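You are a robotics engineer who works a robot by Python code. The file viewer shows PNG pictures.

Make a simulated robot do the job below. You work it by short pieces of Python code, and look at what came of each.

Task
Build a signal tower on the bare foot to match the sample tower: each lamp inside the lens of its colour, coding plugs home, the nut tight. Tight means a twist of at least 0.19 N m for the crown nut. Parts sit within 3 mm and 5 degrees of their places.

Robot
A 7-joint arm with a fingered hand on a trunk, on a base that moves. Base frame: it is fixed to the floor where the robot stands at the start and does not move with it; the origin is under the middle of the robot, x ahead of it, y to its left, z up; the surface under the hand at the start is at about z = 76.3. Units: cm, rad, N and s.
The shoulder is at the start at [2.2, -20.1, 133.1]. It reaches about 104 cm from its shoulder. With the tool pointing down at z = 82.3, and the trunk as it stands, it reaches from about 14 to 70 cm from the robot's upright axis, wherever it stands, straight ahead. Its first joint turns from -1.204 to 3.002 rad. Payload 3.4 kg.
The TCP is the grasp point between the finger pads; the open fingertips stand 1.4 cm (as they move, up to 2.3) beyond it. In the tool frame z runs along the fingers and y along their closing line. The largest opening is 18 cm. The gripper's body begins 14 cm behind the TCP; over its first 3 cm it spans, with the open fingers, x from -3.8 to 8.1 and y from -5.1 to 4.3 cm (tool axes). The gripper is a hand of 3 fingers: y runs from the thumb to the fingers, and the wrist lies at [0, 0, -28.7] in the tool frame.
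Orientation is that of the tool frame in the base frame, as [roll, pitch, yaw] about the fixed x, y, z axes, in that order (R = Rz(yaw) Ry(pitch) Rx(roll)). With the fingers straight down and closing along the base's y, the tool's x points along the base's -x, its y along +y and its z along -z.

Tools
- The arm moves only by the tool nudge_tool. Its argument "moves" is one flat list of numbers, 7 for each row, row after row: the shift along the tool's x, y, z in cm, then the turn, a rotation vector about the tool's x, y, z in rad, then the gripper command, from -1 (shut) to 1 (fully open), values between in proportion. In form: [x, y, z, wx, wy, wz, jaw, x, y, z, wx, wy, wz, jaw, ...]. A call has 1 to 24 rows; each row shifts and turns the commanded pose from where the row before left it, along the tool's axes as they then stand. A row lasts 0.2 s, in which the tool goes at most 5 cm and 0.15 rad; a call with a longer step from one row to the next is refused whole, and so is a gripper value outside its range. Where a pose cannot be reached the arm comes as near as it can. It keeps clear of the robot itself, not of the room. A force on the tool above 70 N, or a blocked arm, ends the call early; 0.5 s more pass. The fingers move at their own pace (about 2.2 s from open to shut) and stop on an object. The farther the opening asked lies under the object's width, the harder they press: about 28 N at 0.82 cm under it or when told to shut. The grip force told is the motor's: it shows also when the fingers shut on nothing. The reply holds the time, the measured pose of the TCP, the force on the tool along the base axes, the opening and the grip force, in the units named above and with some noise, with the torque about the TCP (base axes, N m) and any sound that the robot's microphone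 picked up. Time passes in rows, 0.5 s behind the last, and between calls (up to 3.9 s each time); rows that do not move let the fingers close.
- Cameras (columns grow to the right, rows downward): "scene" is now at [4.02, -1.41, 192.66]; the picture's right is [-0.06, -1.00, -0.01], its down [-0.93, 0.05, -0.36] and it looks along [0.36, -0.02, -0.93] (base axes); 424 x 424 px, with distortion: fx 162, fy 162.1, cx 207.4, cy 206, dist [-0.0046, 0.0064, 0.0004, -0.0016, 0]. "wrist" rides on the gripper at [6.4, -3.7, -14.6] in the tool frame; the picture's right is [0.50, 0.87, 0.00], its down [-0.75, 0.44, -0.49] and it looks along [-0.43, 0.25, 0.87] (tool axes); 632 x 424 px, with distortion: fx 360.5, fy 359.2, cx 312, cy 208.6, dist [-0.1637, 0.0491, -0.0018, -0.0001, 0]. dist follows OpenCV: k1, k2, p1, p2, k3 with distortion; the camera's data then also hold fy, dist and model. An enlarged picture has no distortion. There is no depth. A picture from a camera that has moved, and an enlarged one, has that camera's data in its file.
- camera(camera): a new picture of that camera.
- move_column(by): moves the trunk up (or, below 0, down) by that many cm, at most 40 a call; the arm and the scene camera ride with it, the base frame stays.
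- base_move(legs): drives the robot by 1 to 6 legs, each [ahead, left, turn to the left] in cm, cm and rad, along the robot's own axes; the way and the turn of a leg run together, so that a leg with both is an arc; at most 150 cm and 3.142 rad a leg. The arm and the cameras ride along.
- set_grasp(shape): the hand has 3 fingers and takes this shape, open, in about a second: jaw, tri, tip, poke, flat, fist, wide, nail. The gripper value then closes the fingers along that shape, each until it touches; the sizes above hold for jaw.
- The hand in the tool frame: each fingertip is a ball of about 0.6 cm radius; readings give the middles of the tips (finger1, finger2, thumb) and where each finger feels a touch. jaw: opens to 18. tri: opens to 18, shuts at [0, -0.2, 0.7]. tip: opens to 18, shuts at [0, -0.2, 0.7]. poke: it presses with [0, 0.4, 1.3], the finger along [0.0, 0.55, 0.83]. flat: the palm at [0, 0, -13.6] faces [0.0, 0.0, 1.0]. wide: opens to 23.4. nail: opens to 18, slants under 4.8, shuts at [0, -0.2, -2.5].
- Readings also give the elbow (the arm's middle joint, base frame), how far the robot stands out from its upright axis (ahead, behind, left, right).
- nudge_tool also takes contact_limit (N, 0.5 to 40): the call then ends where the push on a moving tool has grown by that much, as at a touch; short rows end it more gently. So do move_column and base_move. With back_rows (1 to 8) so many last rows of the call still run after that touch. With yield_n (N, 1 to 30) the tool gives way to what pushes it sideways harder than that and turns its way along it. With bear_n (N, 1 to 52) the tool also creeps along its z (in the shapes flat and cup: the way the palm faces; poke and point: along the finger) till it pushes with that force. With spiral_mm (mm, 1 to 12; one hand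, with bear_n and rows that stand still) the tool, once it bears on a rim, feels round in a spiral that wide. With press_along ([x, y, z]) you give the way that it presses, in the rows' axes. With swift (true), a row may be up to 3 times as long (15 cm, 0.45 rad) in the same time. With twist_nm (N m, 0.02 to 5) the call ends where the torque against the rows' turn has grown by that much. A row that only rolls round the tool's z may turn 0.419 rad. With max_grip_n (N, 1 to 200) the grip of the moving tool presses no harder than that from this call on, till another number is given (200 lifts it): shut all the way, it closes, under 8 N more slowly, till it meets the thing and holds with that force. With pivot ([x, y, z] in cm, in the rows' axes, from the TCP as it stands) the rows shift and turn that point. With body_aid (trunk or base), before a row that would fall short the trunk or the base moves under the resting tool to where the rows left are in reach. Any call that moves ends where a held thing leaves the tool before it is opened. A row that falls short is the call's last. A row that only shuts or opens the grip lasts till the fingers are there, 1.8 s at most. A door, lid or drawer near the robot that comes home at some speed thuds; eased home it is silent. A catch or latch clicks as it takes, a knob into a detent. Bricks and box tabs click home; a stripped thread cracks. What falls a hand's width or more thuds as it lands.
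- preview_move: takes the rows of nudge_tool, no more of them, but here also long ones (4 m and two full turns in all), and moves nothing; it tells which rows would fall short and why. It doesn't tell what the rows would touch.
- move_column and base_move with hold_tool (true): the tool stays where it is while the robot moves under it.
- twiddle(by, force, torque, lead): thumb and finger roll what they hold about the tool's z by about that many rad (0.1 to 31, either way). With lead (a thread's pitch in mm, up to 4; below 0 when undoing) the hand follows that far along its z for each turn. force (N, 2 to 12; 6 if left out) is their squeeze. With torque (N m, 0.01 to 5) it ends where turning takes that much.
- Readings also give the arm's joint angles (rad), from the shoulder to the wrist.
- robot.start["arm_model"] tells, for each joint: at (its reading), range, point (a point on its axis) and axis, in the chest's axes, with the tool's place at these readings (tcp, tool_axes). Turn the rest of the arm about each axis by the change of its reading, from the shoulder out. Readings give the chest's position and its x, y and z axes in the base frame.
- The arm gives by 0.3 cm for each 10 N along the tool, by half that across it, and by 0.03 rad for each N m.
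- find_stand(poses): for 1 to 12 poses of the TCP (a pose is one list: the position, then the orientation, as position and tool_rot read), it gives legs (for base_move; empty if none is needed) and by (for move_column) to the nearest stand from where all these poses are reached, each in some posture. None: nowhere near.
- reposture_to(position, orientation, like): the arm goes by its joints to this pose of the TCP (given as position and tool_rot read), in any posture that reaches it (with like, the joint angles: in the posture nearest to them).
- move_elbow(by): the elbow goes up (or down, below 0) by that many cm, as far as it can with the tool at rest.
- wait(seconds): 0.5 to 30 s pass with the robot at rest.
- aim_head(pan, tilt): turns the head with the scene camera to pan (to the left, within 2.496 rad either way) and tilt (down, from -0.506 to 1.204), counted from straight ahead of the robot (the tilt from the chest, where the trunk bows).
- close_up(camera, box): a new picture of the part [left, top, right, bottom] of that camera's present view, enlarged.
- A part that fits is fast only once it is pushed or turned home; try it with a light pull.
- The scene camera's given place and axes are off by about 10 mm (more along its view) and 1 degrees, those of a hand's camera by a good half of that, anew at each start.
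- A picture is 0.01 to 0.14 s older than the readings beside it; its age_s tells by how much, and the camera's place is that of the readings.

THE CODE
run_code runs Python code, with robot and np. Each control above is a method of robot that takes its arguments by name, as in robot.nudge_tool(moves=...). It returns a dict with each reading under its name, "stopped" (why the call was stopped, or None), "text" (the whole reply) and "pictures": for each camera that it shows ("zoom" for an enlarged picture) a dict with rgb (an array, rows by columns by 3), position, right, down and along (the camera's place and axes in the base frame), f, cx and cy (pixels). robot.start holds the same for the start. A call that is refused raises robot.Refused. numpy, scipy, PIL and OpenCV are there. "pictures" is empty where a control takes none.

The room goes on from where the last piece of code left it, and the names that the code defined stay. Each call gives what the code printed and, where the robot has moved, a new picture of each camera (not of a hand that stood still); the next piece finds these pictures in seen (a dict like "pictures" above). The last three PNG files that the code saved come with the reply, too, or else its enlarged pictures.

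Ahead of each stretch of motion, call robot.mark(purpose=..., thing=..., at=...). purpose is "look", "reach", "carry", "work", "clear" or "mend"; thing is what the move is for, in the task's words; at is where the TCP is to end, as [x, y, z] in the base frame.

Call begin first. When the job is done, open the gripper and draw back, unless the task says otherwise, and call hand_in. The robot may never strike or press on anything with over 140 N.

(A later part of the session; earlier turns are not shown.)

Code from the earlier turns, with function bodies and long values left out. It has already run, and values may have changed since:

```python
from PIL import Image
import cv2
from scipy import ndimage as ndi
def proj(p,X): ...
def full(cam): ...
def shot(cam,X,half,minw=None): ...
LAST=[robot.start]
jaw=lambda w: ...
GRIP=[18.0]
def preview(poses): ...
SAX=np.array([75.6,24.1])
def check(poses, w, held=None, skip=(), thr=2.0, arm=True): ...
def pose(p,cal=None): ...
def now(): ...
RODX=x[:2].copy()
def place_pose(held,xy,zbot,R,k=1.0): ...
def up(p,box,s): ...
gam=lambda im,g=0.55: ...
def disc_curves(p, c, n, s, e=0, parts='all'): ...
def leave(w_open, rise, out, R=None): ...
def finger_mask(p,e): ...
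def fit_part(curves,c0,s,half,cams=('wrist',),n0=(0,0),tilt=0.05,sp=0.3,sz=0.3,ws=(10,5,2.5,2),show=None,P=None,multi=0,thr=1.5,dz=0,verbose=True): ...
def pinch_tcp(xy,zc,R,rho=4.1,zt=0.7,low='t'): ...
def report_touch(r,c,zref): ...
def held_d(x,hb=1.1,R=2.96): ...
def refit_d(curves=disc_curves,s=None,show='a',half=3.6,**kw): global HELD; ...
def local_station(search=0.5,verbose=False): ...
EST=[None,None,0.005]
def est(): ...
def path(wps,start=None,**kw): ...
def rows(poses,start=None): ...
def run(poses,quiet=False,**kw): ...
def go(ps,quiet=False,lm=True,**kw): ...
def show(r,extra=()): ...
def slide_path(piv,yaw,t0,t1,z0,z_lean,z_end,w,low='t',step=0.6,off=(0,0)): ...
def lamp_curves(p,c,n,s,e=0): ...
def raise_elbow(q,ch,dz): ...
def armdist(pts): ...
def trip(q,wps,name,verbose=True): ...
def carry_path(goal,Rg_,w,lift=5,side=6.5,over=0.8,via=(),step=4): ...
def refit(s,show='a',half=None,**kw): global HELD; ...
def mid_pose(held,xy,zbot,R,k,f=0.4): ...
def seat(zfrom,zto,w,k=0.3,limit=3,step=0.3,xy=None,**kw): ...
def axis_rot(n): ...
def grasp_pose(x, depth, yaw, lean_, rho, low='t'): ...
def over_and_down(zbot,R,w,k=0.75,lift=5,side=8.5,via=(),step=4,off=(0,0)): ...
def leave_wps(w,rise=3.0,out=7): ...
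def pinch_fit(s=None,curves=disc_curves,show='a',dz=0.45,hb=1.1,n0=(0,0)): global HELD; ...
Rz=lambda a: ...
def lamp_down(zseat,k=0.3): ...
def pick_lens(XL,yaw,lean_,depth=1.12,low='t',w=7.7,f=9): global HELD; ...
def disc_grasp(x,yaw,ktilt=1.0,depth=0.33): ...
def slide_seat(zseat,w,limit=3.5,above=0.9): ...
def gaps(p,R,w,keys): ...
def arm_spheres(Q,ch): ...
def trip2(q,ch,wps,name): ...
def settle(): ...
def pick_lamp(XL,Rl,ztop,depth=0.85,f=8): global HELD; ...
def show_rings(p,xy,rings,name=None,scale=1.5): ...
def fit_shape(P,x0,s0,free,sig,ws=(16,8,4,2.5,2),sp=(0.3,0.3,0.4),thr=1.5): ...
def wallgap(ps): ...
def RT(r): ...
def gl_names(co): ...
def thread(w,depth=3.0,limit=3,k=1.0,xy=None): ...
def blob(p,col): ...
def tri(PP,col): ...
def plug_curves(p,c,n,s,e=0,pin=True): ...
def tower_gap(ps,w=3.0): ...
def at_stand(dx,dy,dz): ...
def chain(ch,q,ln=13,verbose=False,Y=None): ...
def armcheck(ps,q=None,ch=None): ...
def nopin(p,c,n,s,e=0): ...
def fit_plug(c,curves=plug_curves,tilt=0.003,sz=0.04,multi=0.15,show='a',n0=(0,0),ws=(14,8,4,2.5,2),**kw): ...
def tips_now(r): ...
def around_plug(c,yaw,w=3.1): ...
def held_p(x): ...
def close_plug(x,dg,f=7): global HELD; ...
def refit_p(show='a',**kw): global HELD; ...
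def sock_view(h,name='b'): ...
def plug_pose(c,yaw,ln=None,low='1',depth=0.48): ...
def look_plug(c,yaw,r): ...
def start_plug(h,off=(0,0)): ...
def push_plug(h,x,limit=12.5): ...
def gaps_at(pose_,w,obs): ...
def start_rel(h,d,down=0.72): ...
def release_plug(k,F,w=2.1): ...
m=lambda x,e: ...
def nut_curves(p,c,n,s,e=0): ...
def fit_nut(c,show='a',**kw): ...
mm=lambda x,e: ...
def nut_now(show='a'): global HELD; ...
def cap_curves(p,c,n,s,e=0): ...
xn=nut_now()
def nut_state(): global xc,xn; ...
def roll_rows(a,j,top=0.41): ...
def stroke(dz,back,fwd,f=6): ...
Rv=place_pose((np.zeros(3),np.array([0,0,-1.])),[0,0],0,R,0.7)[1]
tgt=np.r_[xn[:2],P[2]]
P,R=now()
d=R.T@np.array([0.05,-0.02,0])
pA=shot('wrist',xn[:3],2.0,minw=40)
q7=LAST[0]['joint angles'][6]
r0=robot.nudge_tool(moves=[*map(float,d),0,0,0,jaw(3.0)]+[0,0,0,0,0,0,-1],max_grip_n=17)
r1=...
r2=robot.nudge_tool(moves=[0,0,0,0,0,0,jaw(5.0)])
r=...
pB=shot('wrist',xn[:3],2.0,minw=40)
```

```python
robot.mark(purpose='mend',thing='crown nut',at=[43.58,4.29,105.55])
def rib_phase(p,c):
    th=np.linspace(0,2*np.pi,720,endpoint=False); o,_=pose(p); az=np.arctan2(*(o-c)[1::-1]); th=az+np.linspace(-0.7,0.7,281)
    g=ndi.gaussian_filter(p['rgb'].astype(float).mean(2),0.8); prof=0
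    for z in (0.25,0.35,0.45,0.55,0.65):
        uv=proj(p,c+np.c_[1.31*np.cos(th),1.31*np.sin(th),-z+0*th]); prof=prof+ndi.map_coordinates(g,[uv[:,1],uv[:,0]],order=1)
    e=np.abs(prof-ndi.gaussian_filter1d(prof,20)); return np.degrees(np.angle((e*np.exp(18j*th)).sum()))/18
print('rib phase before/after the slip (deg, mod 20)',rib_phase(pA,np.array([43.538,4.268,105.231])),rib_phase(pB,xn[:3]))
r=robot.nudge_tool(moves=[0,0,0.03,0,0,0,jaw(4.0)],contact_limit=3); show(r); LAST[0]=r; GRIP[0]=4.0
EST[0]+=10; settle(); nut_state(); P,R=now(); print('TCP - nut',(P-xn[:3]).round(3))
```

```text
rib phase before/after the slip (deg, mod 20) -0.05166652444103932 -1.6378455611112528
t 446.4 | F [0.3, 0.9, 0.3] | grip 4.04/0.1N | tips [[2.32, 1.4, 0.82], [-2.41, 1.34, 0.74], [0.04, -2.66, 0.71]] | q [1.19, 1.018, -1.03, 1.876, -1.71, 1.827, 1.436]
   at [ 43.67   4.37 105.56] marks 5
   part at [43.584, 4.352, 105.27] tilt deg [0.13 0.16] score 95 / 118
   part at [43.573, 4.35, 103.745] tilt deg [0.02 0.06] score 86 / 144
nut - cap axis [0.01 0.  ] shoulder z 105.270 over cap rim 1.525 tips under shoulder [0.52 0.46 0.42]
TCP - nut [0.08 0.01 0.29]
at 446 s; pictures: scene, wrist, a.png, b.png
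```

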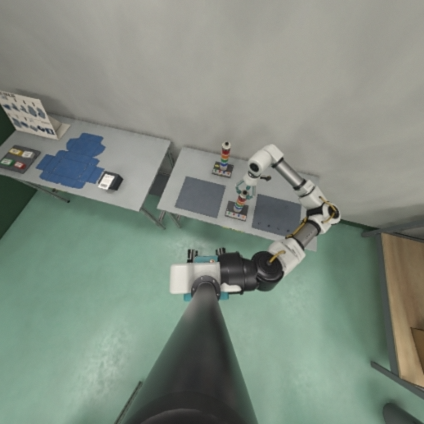

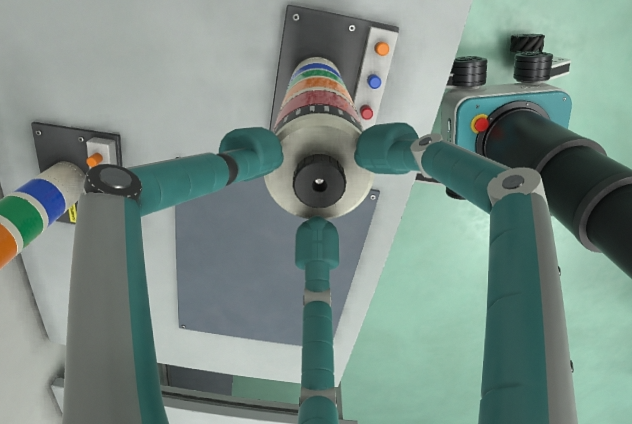

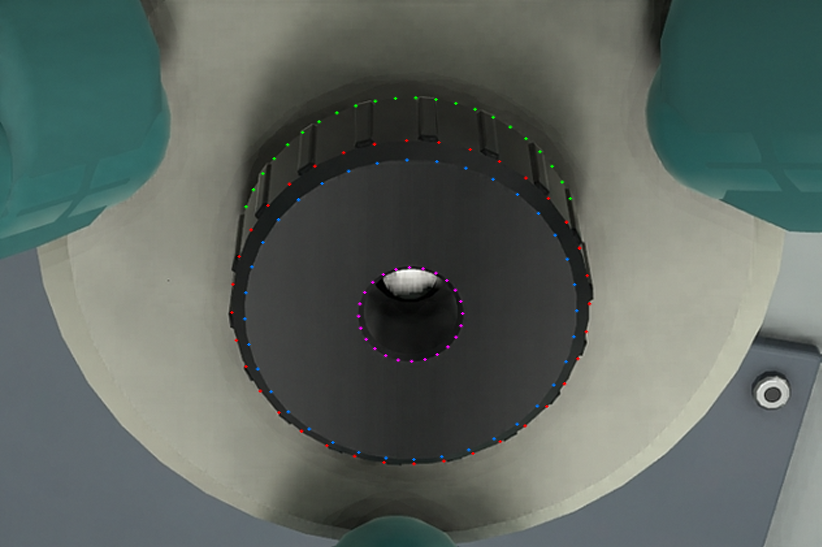

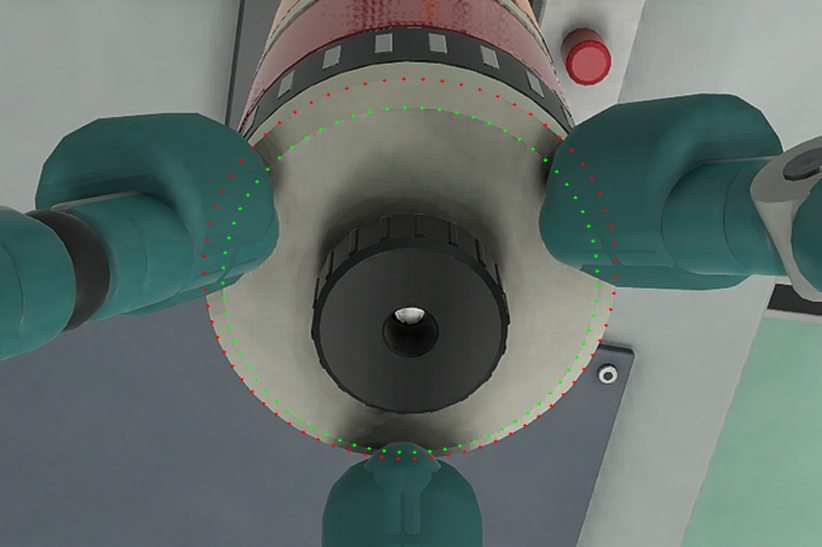

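```python
robot.mark(purpose='work',thing='crown nut',at=[43.58,4.33,105.55])
P,R=now(); d=R.T@np.array([-0.05,-0.01,0]); pA=shot('wrist',xn[:3],2.0,minw=40); ph0=rib_phase(pA,xn[:3]); q7=LAST[0]['joint angles'][6]
r0=robot.nudge_tool(moves=[*map(float,d),0,0,0,jaw(3.0)]+[0,0,0,0,0,0,-1],max_grip_n=17)
r1=r2=None
if not r0['stopped']:
    r1=robot.nudge_tool(moves=[v for i in range(10) for v in (0,0,0,0,0,0.03,-1)],twist_nm=0.22)
robot.mark(purpose='clear',thing='crown nut',at=[43.55,4.28,112.0])
r2=robot.nudge_tool(moves=[0,0,0,0,0,0,jaw(5.0)]); LAST[0]=r2; GRIP[0]=5.0
for r in (r0,r1,r2):
    if r: show(r); print('   torque',r['torque'],'turned %.3f'%(r['joint angles'][6]-q7),r['stopped'],r.get('heard'))
EST[0]+=10; settle(); nut_state()
pB=shot('wrist',xn[:3],2.0,minw=40); print('rib phase',ph0,rib_phase(pB,xn[:3]))
```

```text
t 448.1 | F [2.0, -0.7, 0.0] | grip 2.42/12.8N | tips [[1.51, 0.76, 0.76], [-1.44, 0.82, 0.63], [-0.01, -1.55, 0.63]] | q [1.189, 1.018, -1.03, 1.876, -1.71, 1.827, 1.436] | touch [[1.04, 0.67, 0.72], [-1.23, 0.66, 0.66], [0.02, -1.22, 0.56]]
   torque [-0.02, 0.0, 0.0] turned 0.000 None None
STOP stopped in row 10: the torque grew by the amount asked; the commanded  | t 451.1 | F [0.7, -0.1, -0.3] | grip 2.42/17.6N | tips [[1.61, 0.57, 0.7], [-1.32, 0.84, 0.62], [-0.01, -1.55, 0.63]] | q [1.18, 1.016, -1.018, 1.878, -1.714, 1.829, 1.676] | touch [[1.29, 0.56, 0.67], [-1.06, 0.72, 0.6], [0.05, -1.14, 0.57]]
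   torque [-0.07, 0.01, 0.23] turned 0.240 stopped in row 10: the torque grew by the amount asked; the commanded pose is now the measured one None
t 452.7 | F [0.0, -0.3, 0.0] | grip 4.94/0.0N | tips [[2.71, 1.56, 0.62], [-2.68, 1.59, 0.78], [0.04, -3.12, 0.67]] | q [1.178, 1.019, -1.016, 1.88, -1.712, 1.827, 1.681] | mean force [0.17, -0.03, -0.45]
   torque [-0.01, 0.0, 0.0] turned 0.245 None None
   at [ 43.6    4.27 105.48] marks 5
   part at [43.583, 4.289, 105.246] tilt deg [ 0.05 -0.09] score 96 / 118
   part at [43.564, 4.285, 103.733] tilt deg [0.06 0.05] score 112 / 144
nut - cap axis [0.02 0.  ] shoulder z 105.246 over cap rim 1.513 tips under shoulder [0.39 0.53 0.44]
rib phase -2.3517429648180777 -3.0925525146068167
at 453 s; pictures: scene, wrist, a.png, b.png
```

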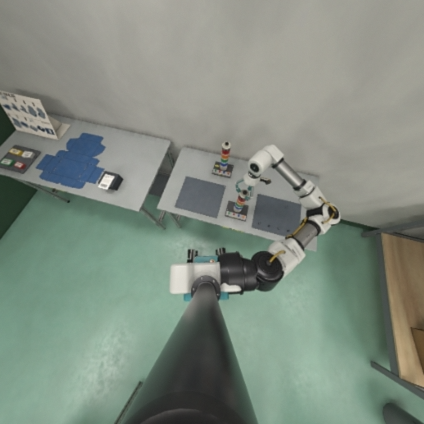

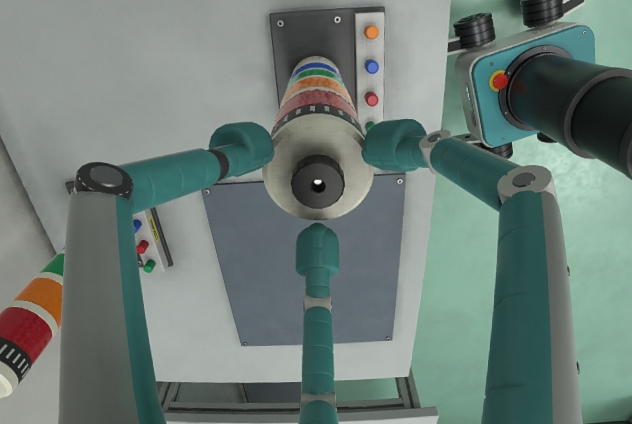

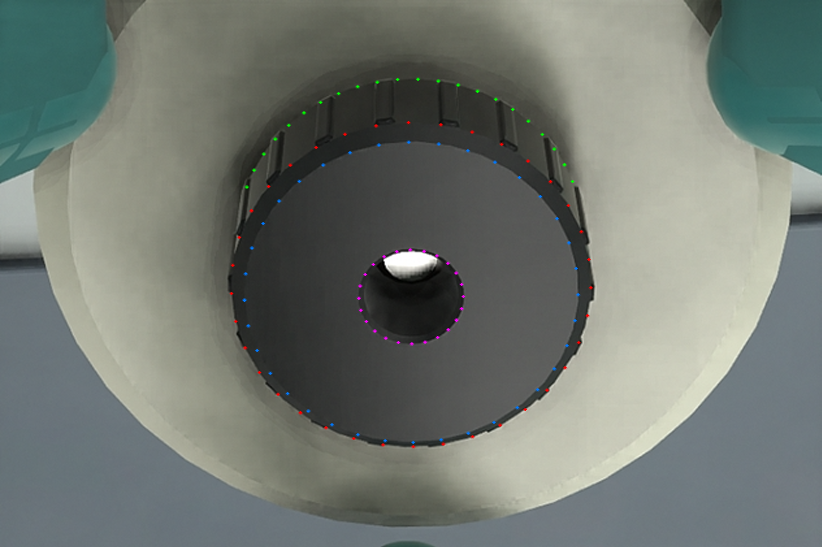

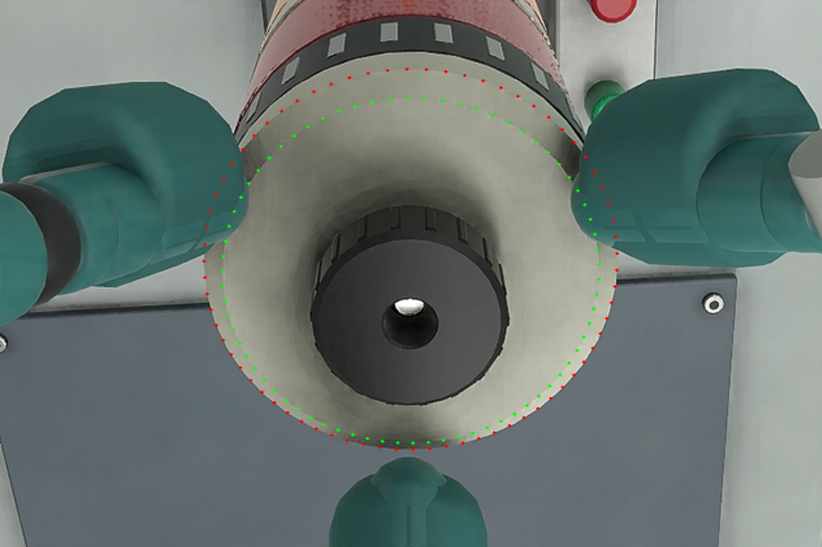

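```python
P,R=est(); end=np.array([38.,-14,111])
ps=path([(P+[0,0,3.5],R,7),(end,R,12)],step=4,blend=1.5)
check(ps,7,arm=False); armcheck(ps); preview(ps)
robot.mark(purpose='clear',thing='signal tower',at=[float(v) for v in end])
r=go(ps)
full('scene'); full('wrist')
a=shot('scene',np.r_[RODX-[1,0],91],15,minw=24); b=shot('scene',np.r_[SAX-[1,0],91],18,minw=24)
Image.fromarray(np.hstack([cv2.resize(p['rgb'],None,fx=1.8,fy=1.8,interpolation=cv2.INTER_CUBIC) for p in (a,b)])).save('a.png')
w=shot('wrist',np.r_[RODX,95],13,minw=40); Image.fromarray(cv2.resize(w['rgb'],None,fx=2,fy=2,interpolation=cv2.INTER_CUBIC)).save('b.png')
p=robot.close_up(camera='scene',box=[150,110,330,290])['pictures']['zoom']; Image.fromarray(cv2.resize(p['rgb'],None,fx=2.2,fy=2.2,interpolation=cv2.INTER_CUBIC)).save('c.png')
```

```text
clearances under 2.0: {'stack': '0.9@0'} 
arm: q [ 1.1   1.62 -0.93  2.04 -1.48  1.7   1.33] elbow [ 16. -41. 135.] gap tower 23.8 sample 37.5 err 0.0 margin 0.14 j6
7 rows: every row is in reach | fingertips at the last pose, as now bent (base frame): [[35.3, -15.3, 110.3], [38.1, -10.7, 110.2], [40.8, -15.5, 110.3]]
t 454.5 | F [-0.3, 0.1, -0.7] | grip 12.12/0.0N | tips [[5.64, 3.28, 0.75], [-5.72, 3.23, 0.7], [-0.04, -6.52, 0.87]] | q [1.117, 1.593, -0.929, 2.053, -1.48, 1.724, 1.363]
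   at [ 38.14 -13.95 110.92] miss [ 0.14  0.05 -0.08] mrad [ 1.6 -1.9  0.6] marks 8 elbow [16.22, -40.99, 134.18]
at 455 s; pictures: scene, wrist, a.png, b.png, c.png
```

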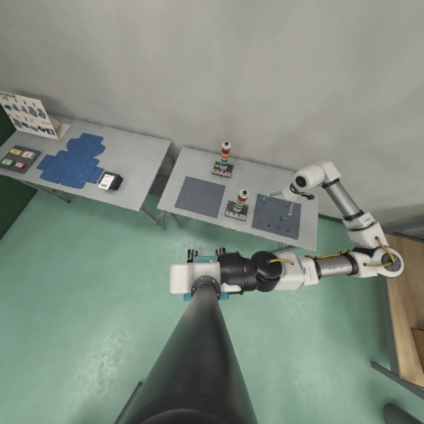

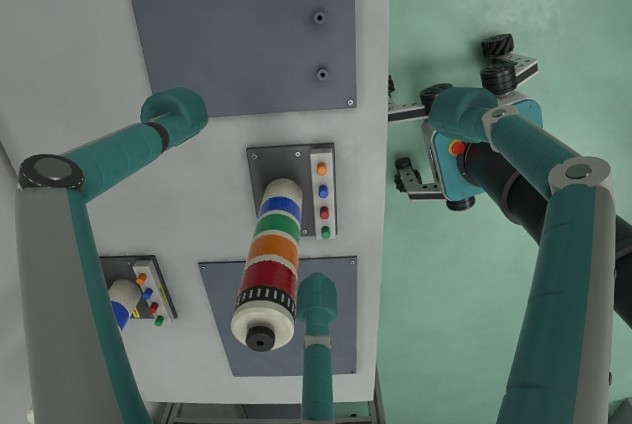

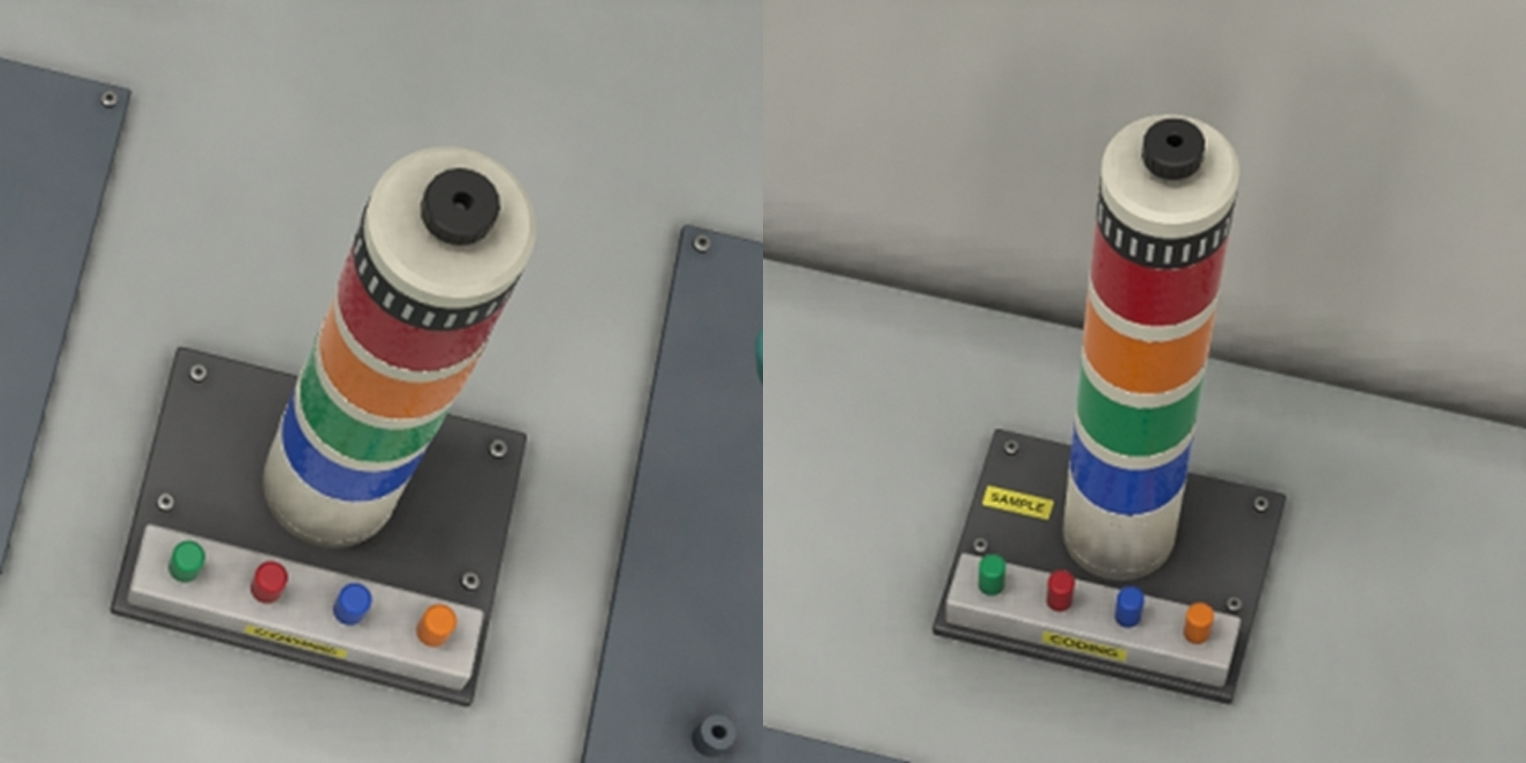

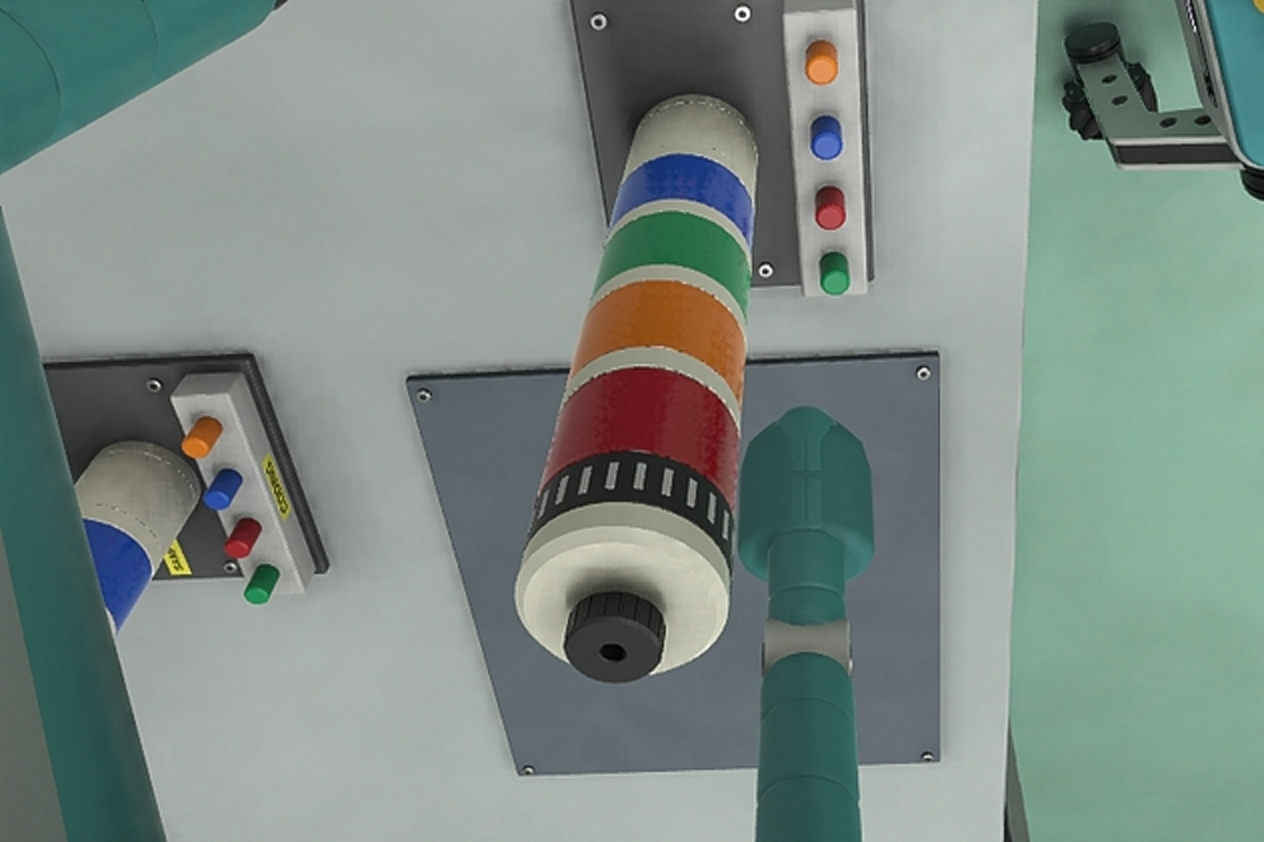

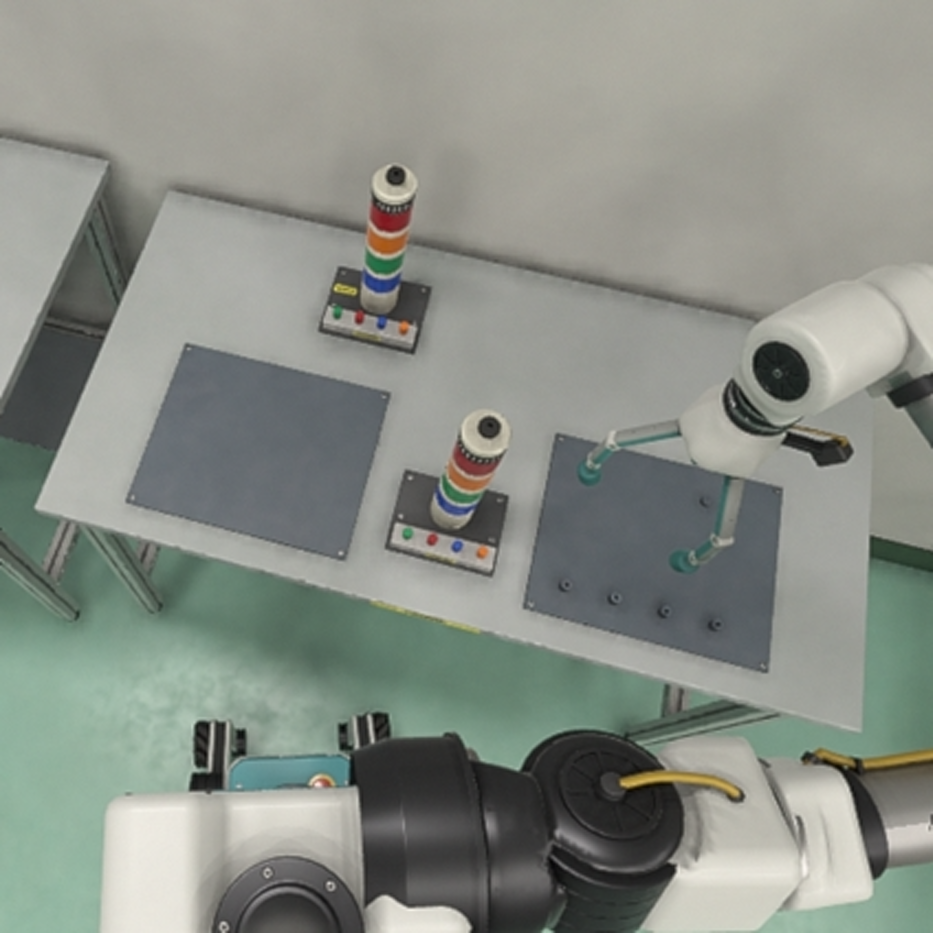

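Request:
hand_in()

```text
Handed in.
```

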